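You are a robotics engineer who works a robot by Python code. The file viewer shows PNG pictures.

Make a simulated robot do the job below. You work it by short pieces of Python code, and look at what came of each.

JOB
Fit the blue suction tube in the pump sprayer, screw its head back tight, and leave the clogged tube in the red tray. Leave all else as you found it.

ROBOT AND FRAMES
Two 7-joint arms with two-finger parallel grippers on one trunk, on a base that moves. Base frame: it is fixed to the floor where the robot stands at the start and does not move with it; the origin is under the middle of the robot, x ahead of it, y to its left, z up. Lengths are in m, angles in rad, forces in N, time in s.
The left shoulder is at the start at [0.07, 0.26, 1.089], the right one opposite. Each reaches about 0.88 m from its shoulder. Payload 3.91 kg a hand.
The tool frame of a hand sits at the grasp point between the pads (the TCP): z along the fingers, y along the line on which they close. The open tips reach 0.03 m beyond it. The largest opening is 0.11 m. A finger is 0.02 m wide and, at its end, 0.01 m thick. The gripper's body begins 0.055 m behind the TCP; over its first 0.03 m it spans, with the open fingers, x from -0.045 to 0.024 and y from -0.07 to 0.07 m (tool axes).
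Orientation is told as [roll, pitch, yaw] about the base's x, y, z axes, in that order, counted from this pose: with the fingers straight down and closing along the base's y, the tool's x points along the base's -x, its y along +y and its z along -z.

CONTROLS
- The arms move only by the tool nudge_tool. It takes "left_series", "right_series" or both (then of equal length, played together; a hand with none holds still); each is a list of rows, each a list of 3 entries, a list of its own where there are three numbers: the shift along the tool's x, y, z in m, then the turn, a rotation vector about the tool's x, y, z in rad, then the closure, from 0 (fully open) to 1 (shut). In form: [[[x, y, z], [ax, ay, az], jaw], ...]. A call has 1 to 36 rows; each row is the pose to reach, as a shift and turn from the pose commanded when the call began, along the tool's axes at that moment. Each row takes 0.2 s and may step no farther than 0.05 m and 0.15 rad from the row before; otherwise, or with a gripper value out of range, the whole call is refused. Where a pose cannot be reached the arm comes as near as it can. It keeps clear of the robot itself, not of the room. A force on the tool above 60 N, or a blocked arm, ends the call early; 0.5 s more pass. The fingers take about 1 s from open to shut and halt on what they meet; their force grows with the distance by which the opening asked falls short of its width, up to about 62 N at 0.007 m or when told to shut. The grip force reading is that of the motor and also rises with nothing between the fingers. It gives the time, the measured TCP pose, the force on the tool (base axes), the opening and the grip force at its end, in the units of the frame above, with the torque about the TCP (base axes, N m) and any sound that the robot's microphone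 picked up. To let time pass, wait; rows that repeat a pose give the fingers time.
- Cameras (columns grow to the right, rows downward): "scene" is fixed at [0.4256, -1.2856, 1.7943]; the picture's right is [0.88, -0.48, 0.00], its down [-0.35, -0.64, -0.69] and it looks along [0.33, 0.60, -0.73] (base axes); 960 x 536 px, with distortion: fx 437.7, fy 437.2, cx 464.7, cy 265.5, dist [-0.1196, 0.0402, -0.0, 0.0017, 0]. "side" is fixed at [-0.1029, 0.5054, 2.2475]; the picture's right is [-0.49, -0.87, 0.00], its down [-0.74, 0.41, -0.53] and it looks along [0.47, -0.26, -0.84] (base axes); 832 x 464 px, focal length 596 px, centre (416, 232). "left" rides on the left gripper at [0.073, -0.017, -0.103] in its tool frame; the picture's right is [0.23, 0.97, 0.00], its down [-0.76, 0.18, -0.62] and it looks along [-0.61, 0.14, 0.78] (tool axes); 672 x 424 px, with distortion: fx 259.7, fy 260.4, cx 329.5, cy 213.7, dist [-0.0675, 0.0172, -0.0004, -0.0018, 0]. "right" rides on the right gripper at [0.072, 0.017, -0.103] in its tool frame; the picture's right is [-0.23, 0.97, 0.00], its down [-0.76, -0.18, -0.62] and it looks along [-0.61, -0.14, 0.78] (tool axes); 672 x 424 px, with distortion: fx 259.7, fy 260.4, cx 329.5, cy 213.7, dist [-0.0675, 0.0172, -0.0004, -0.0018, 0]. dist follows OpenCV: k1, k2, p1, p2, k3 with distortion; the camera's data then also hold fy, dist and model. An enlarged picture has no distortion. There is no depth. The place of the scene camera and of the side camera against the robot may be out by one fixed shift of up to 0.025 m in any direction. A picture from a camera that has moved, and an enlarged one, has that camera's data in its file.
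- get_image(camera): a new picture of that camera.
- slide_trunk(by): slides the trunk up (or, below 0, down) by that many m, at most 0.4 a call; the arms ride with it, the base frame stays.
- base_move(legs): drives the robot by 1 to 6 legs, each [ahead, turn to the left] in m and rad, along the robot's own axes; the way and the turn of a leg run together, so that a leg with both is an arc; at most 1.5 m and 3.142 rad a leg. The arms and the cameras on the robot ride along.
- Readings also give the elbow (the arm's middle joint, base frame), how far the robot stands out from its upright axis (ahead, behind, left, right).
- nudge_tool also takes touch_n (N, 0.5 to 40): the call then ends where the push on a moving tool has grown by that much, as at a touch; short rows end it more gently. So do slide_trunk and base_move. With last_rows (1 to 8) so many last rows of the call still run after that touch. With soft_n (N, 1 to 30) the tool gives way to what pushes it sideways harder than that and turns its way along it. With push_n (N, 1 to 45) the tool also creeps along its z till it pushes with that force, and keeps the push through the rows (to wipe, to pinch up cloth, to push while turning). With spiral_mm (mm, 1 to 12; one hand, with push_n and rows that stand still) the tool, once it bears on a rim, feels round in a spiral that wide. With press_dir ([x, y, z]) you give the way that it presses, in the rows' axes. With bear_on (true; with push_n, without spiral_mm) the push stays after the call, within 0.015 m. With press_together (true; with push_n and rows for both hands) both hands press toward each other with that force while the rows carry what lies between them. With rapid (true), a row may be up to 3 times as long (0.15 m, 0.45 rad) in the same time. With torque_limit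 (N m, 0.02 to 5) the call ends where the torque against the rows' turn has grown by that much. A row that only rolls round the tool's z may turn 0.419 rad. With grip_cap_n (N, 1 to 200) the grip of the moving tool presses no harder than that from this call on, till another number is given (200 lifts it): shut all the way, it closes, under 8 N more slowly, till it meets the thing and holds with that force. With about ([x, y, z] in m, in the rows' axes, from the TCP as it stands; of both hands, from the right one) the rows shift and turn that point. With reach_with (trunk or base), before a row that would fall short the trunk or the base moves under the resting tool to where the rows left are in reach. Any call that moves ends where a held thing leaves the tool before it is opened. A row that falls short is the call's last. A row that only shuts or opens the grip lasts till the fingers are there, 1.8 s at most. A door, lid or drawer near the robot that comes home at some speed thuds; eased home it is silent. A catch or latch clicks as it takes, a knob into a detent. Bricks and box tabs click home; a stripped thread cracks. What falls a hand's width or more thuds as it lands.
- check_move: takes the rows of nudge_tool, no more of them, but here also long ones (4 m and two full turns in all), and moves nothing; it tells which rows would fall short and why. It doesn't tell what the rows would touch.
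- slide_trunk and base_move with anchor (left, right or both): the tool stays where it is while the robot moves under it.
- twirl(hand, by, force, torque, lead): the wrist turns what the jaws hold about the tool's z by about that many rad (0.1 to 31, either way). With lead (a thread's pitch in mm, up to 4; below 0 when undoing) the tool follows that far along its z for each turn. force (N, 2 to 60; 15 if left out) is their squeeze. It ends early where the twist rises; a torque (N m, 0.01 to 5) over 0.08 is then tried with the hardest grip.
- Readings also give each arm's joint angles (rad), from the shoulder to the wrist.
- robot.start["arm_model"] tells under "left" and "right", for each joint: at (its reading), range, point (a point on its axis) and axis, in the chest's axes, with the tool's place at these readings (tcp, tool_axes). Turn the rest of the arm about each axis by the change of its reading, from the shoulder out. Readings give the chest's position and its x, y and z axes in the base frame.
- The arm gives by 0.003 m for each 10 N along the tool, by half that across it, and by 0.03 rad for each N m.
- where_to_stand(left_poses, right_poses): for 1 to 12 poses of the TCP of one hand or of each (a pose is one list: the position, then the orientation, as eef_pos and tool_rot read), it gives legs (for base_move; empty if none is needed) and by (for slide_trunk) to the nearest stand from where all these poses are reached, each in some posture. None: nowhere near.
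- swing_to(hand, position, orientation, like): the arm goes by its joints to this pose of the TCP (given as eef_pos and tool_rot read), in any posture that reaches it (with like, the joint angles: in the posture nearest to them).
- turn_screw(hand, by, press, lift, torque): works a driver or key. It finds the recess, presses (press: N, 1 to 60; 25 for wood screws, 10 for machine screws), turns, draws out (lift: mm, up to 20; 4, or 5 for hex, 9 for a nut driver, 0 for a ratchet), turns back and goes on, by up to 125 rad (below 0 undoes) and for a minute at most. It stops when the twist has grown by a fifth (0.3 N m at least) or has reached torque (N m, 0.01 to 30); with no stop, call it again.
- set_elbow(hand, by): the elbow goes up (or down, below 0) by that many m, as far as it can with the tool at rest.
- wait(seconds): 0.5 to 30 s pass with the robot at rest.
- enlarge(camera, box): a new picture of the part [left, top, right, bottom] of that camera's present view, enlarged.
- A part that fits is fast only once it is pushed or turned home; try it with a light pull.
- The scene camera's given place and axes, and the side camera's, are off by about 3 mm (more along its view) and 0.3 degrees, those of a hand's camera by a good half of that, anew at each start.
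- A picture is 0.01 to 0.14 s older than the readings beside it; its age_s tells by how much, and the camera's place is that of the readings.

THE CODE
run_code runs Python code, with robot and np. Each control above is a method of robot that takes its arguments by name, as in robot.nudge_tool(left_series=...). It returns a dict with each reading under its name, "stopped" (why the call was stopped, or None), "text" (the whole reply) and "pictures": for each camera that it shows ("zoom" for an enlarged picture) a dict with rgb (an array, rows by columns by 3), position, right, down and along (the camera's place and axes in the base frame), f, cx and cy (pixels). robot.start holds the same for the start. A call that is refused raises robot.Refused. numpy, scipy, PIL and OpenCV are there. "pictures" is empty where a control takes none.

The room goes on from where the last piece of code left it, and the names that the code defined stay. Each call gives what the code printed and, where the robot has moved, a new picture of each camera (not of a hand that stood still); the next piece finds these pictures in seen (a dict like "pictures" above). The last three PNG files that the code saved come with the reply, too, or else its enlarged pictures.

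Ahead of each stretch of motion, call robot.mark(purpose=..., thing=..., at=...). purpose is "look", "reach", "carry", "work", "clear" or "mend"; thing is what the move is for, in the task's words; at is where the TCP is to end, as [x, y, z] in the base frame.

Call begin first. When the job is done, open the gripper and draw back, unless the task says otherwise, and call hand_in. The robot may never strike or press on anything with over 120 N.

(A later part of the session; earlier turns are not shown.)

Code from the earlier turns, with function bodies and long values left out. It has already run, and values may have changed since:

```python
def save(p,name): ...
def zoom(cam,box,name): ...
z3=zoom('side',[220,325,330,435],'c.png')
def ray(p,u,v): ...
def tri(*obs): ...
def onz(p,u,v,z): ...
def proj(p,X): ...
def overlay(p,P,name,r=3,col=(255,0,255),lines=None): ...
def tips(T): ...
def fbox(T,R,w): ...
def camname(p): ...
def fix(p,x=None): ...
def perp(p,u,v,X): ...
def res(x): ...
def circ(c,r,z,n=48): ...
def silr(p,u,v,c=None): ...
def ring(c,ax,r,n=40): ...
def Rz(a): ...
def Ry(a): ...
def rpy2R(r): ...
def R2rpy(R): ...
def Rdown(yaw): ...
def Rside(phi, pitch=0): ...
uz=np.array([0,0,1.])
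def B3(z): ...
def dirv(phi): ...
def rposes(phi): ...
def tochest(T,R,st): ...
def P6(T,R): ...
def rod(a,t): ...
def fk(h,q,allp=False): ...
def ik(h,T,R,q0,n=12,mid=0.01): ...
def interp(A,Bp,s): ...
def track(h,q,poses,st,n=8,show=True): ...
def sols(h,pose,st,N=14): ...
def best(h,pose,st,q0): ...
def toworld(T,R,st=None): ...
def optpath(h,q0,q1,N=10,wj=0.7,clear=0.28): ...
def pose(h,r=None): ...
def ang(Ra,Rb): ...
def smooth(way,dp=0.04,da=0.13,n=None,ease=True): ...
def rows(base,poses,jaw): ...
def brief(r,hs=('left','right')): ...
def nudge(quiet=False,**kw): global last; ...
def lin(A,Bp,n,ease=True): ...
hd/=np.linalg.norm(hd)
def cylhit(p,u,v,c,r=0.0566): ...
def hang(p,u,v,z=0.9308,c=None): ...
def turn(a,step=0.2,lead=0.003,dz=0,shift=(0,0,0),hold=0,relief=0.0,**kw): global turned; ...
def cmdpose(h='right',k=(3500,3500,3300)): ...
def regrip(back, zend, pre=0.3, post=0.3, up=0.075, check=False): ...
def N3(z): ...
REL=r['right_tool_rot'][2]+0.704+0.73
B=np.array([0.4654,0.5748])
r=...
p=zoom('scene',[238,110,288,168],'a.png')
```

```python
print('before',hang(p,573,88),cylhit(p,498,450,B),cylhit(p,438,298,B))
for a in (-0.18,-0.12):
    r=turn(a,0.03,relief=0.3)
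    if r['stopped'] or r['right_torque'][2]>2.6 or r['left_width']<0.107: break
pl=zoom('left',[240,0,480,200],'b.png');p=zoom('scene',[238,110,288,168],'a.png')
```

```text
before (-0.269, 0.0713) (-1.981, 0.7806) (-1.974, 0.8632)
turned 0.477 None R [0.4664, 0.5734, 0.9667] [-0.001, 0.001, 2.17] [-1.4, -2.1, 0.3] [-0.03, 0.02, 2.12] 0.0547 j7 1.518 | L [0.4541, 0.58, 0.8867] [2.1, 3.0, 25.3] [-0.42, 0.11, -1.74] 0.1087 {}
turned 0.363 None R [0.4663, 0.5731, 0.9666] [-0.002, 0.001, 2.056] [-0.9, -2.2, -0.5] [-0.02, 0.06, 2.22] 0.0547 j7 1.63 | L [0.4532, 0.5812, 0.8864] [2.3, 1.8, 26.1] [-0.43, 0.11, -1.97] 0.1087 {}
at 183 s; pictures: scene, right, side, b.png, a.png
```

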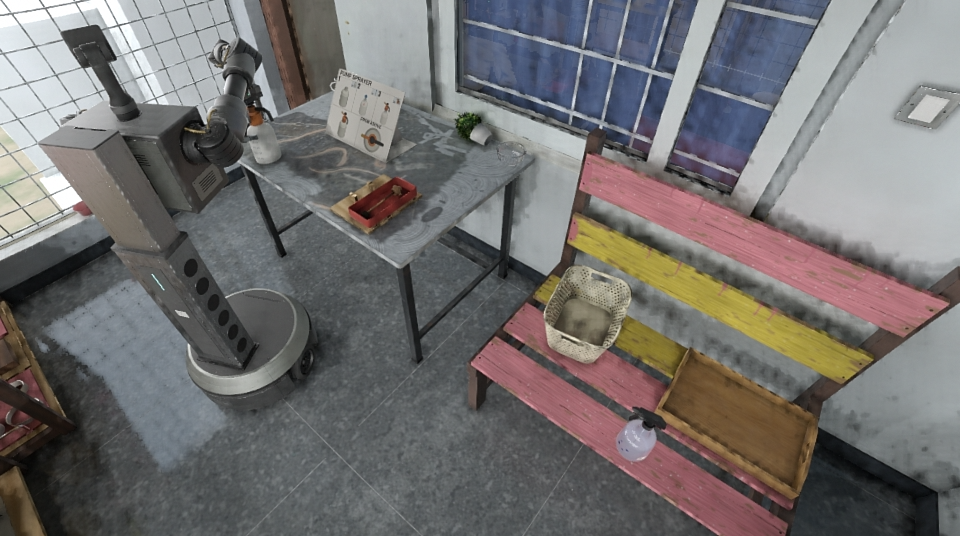

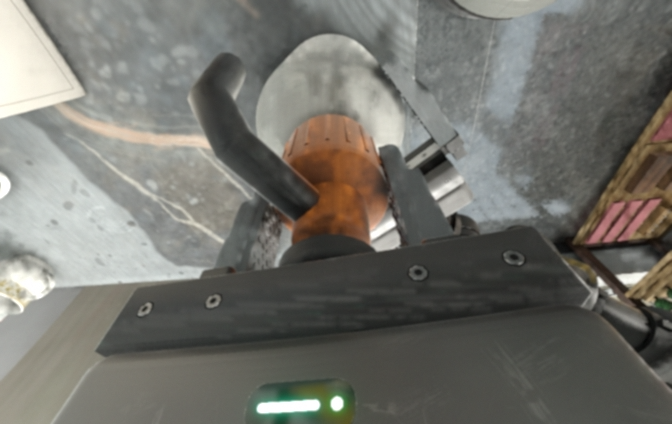

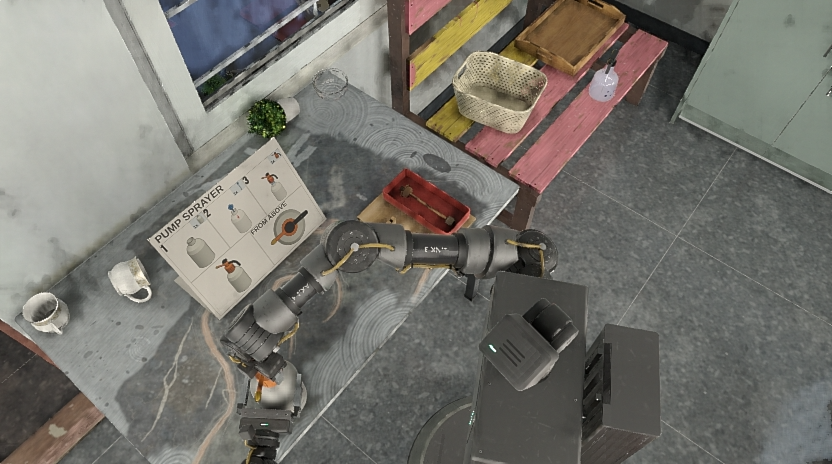

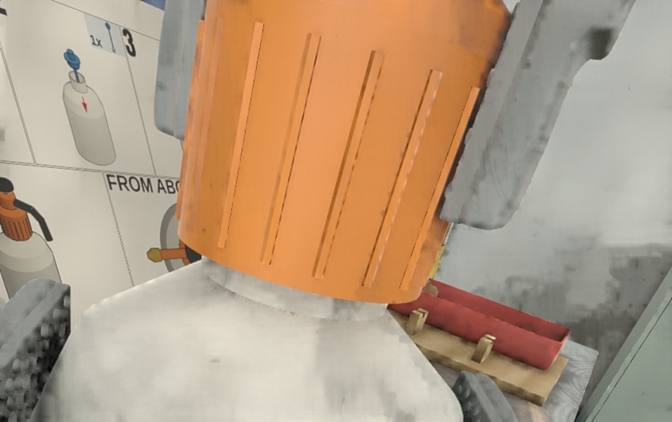

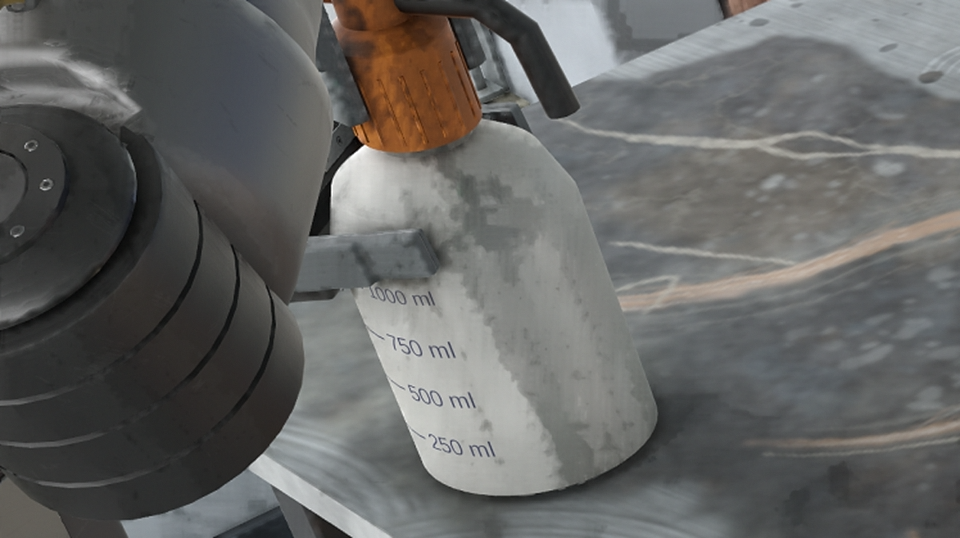

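```python
h=hang(p,563,110);b=cylhit(p,494,450,B);print(h,b,'relative',(h[0]+0.882)-(b[0]+1.908))
r=turn(-0.11,0.022,relief=0.3)
pl=zoom('left',[240,0,480,200],'b.png');p=zoom('scene',[238,110,288,168],'a.png');print(r['text'][-400:])
```

```text
(-0.568, 0.0714) (-2.014, 0.7807) relative 0.41999999999999993
turned 0.251 None R [0.4661, 0.5736, 0.9667] [-0.001, 0.0, 1.944] [-1.7, -1.7, -1.1] [-0.05, 0.03, 2.14] 0.0553 j7 1.749 | L [0.4532, 0.5811, 0.8865] [2.0, 2.5, 25.5] [-0.35, 0.14, -2.06] 0.1087 {}
-2.077, 1.042, -1.236, 0.59, 1.749]
right_elbow: [0.4874, 0.3312, 1.2676]
right joints allow a turn about the tool's z of: [1.222, -5.236]
trunk travel left (down, up): [-0.665, 0.275]
robot x, y, heading: [0.0966, 0.1168, 0.865]
stands out: [0.655, 0.284, 0.499, 0.328]
chest position: [0.0957, 0.1116, 1.1562]
chest axes: [[0.6475, 0.762, 0.0023], [-0.762, 0.6475, 0.0001], [-0.0014, -0.0018, 1.0]]
at 184 s; pictures: scene, right, side, b.png, a.png
```

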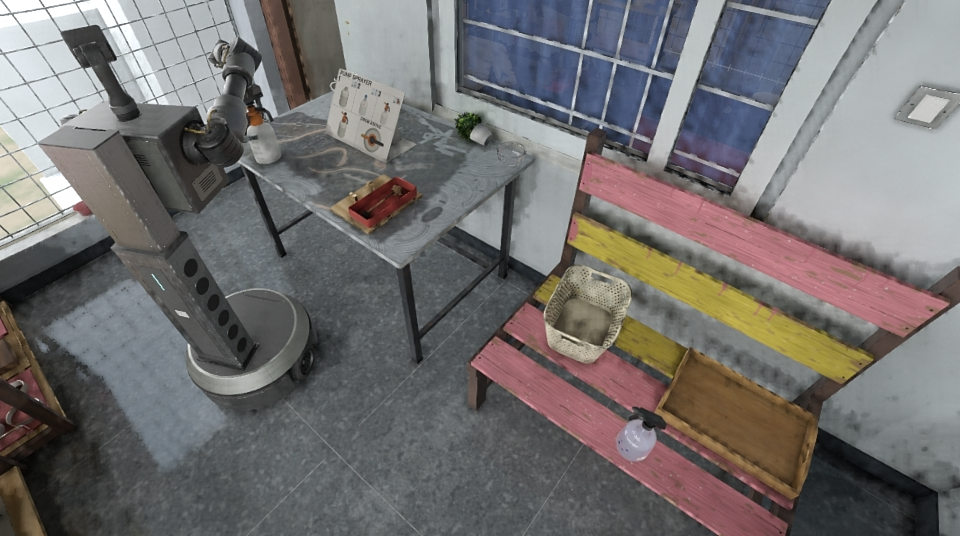

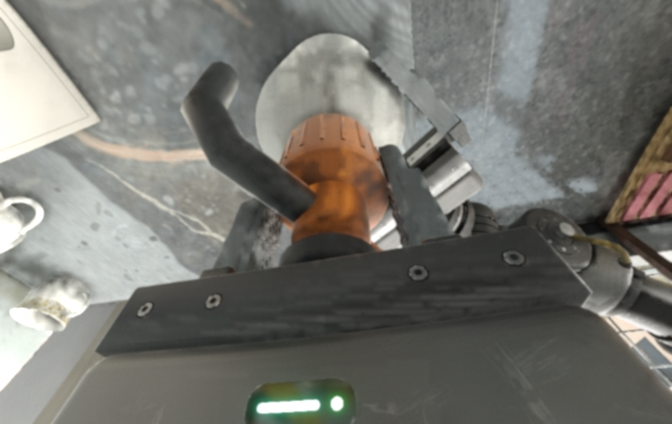

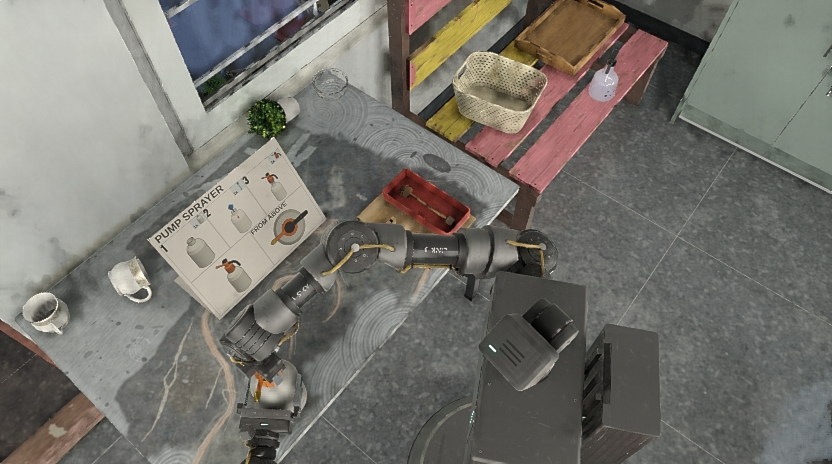

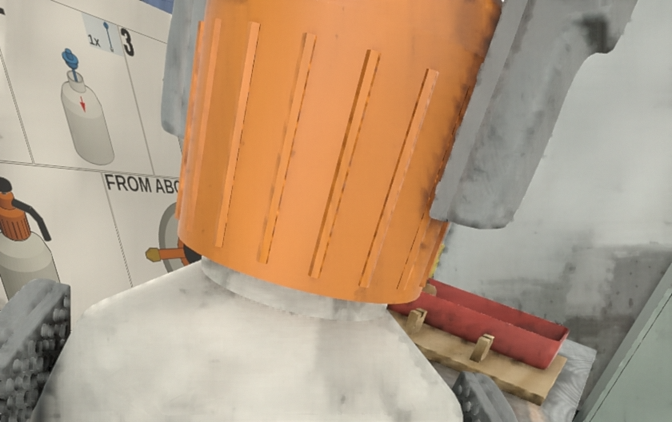

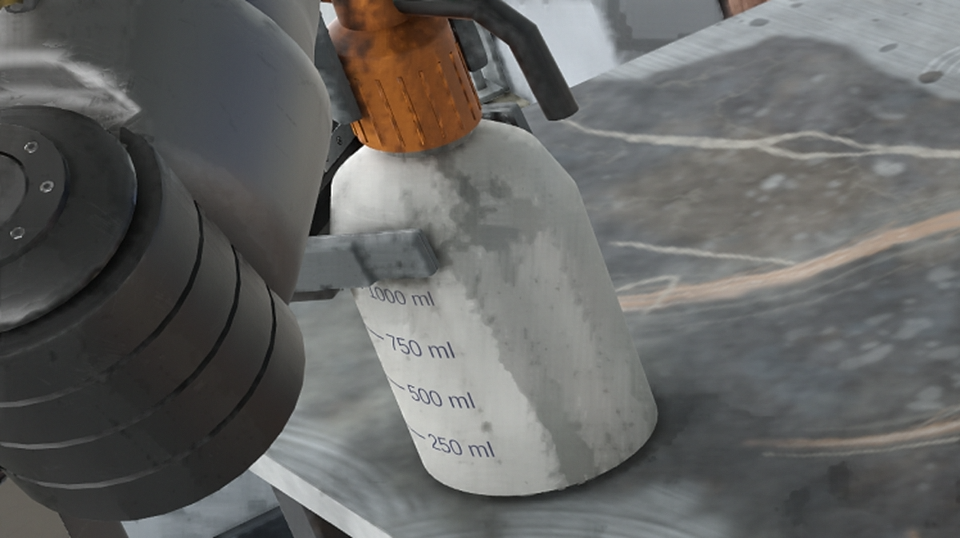

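```python
AL=pose('left');endL=AL[0]-0.16*hd+0.02*uz
robot.mark(purpose="clear",thing="pump sprayer",at=[float(x) for x in endL])
RLc=AL[1]
PL=[(AL[0]+d*uz+min(d,0.012)/6*hd,RLc) for d in (0.0,0.0,0.004,0.009,0.015,0.021)]
rr=[[[0,0,0],[0,0,-a],1] for a in (0.06,0.12,0.125,0.125,0.125,0.125)]
r=nudge(left_series=rows(AL,PL,[1,1,0,0,0,0]),right_series=rr)
if r['stopped'] is None and np.linalg.norm(r['left_wrist_force'])<3:
    AL=pose('left')
    r=nudge(left_series=rows(AL,lin(AL,(endL,AL[1]),7),0))
p=zoom('scene',[225,92,295,168],'a.png')
```

```text
t 185.7 stopped: None
  left [0.4557, 0.5804, 0.8942] [-3.095, 1.482, -0.449] F [0.1, 0.1, -0.8] Tq [0.02, 0.0, -0.02] w 0.1102 g 0.1 q [1.126, 0.55, -1.808, 1.447, 0.445, 0.506, -1.888] el [0.0093, 0.6763, 1.0003]
  right [0.4673, 0.5768, 0.9682] [0.001, 0.0, 1.995] F [1.0, 0.7, 2.7] Tq [0.0, -0.01, 0.0] w 0.0548 g 61.0 q [1.932, -0.206, -2.084, 1.044, -1.229, 0.595, 1.703] el [0.4847, 0.3292, 1.2697]
  extra {"left joints allow a turn about the tool's z of": [1.396, -5.934], "right joints allow a turn about the tool's z of": [1.396, -5.061]}
t 187.5 stopped: None
  left [0.3113, 0.6595, 0.9062] [-3.091, 1.484, -0.445] F [0.5, 0.4, 0.0] Tq [0.01, 0.0, 0.0] w 0.1102 g 0.1 q [1.133, 0.888, -1.838, 1.555, 0.497, 0.738, -1.85] el [-0.1147, 0.691, 1.0365]
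  right [0.4668, 0.5766, 0.9682] [0.001, 0.0, 1.995] F [1.6, 0.5, 3.9] Tq [0.02, -0.01, 0.01] w 0.0548 g 60.9 q [1.932, -0.206, -2.084, 1.044, -1.229, 0.595, 1.703] el [0.4847, 0.3292, 1.2697]
  extra {"left joints allow a turn about the tool's z of": [1.396, -5.76]}
at 188 s; pictures: scene, left, side, a.png
```

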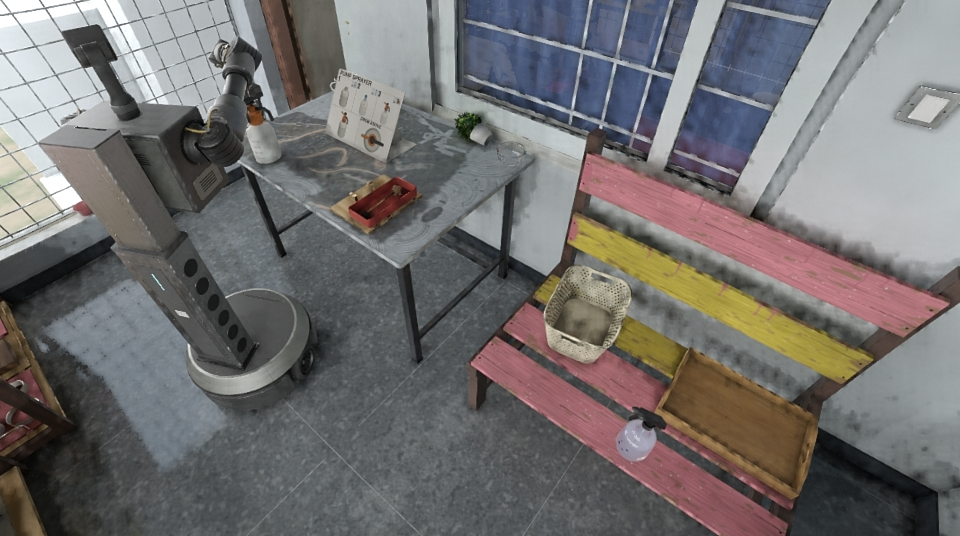

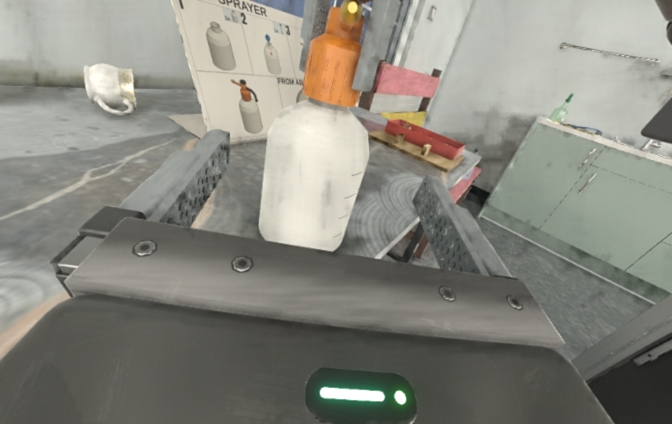

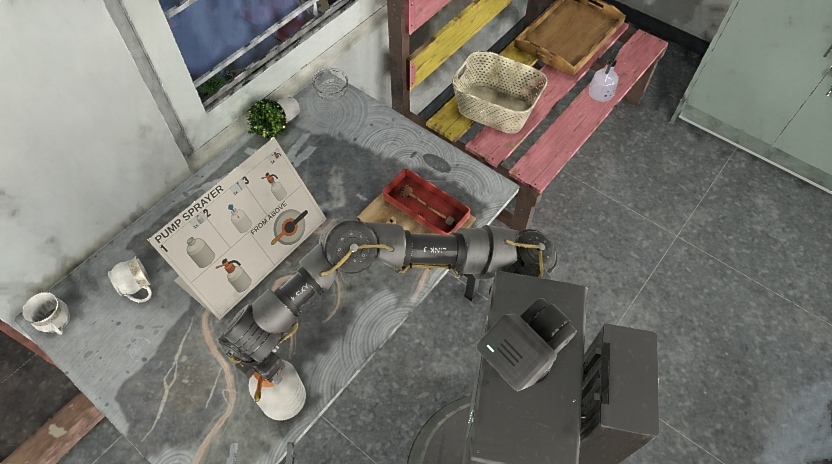

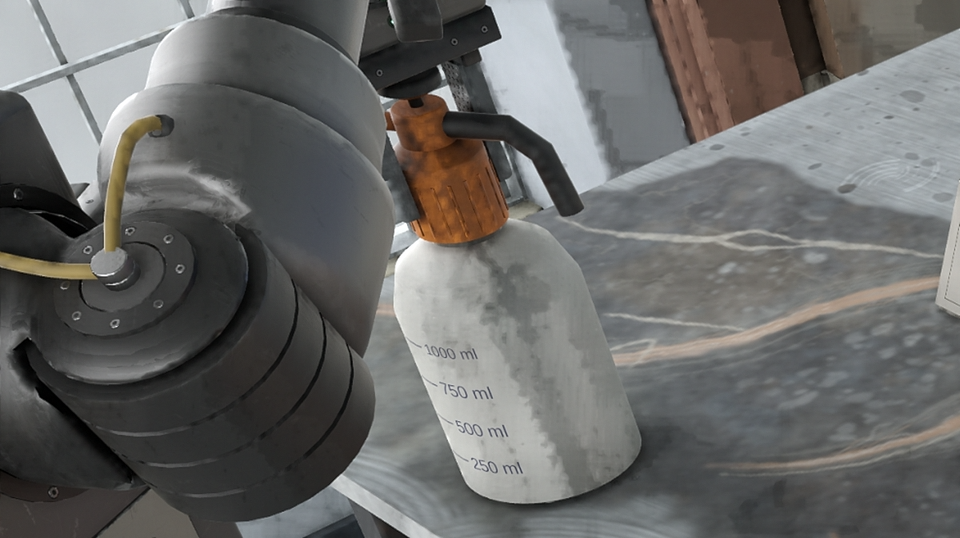

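```python
A=pose('right');endR=A[0]+[0.03,-0.12,0.14]
robot.mark(purpose="clear",thing="sprayer head",at=[float(x) for x in endR])
P=[A]+smooth([A,(A[0]+0.05*uz,A[1]),(A[0]+0.10*uz,A[1]),(endR,A[1])],0.03)
jaw=np.r_[0.25,np.linspace(0.2,0,4),np.zeros(len(P)-5)]
c=robot.check_move(right_series=rows(A,P,jaw));print(c['text'])
if 'every row is in reach' in c['text']:
    r=nudge(right_series=rows(A,P,jaw))
pl=zoom('left',[170,0,470,260],'a.png');p=zoom('scene',[335,160,430,235],'b.png');ps=zoom('side',[220,325,330,435],'c.png')
print('knob',onz(fix(ps),360,151,1.0187))
save(np.hstack([z3['rgb'][:,200:620],ps['rgb'][:,200:620]]),'c.png')
```

```text
every row is in reach
t 191.2 stopped: None
  left [0.3115, 0.659, 0.9063] [-3.094, 1.483, -0.448] F [-0.2, -0.7, 0.3] Tq [0.02, 0.02, 0.0] w 0.1102 g 0.0 q [1.133, 0.888, -1.838, 1.557, 0.497, 0.737, -1.852] el [-0.1147, 0.691, 1.0365]
  right [0.4945, 0.4546, 1.1081] [0.001, -0.002, 1.996] F [0.0, 0.1, 0.1] Tq [0.0, -0.03, -0.02] w 0.1098 g 0.1 q [2.295, 0.133, -2.004, 1.595, -1.232, 0.709, 1.866] el [0.5453, 0.2033, 1.3918]
  extra {"right joints allow a turn about the tool's z of": [1.222, -5.061]}
knob [0.4633 0.5717 1.0187]
at 191 s; pictures: scene, right, side, a.png, b.png, c.png
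```

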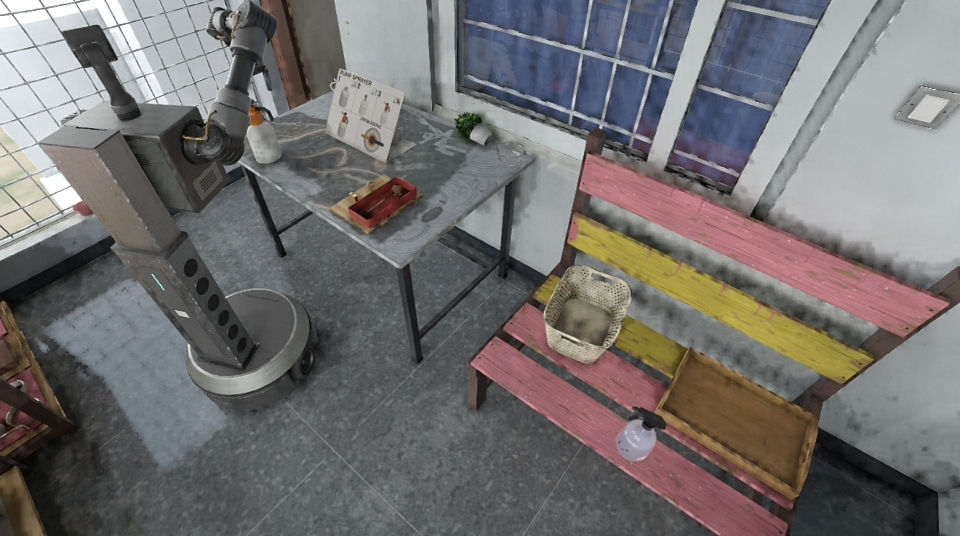

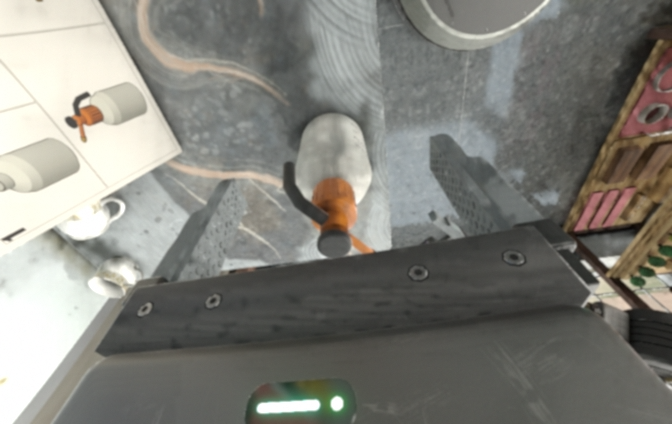

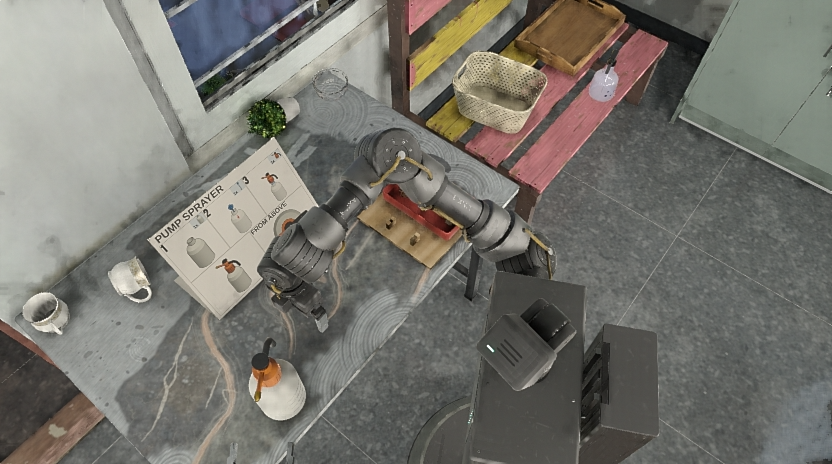

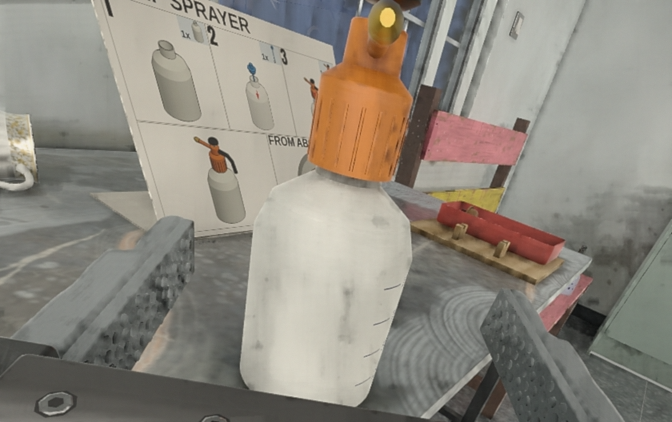

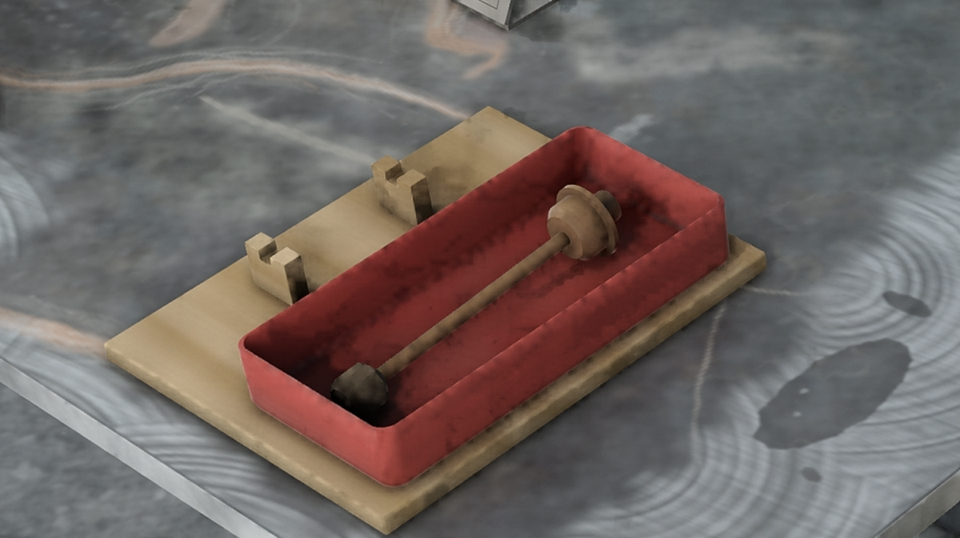

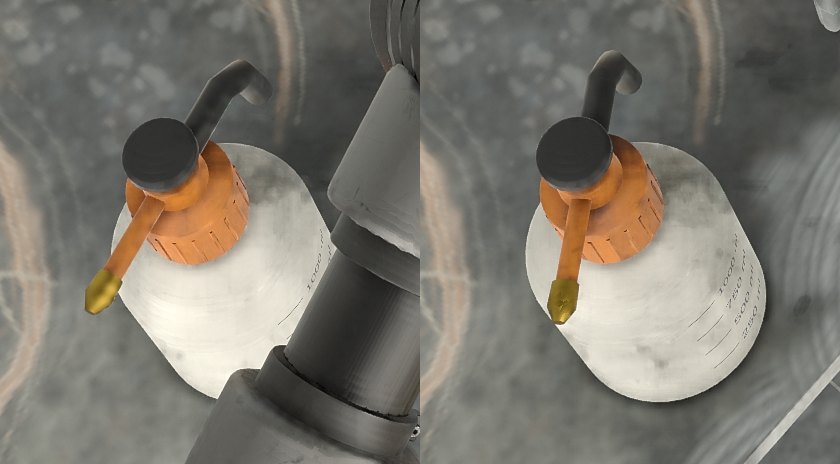

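Request:
hand_in()

```text
Handed in.
```

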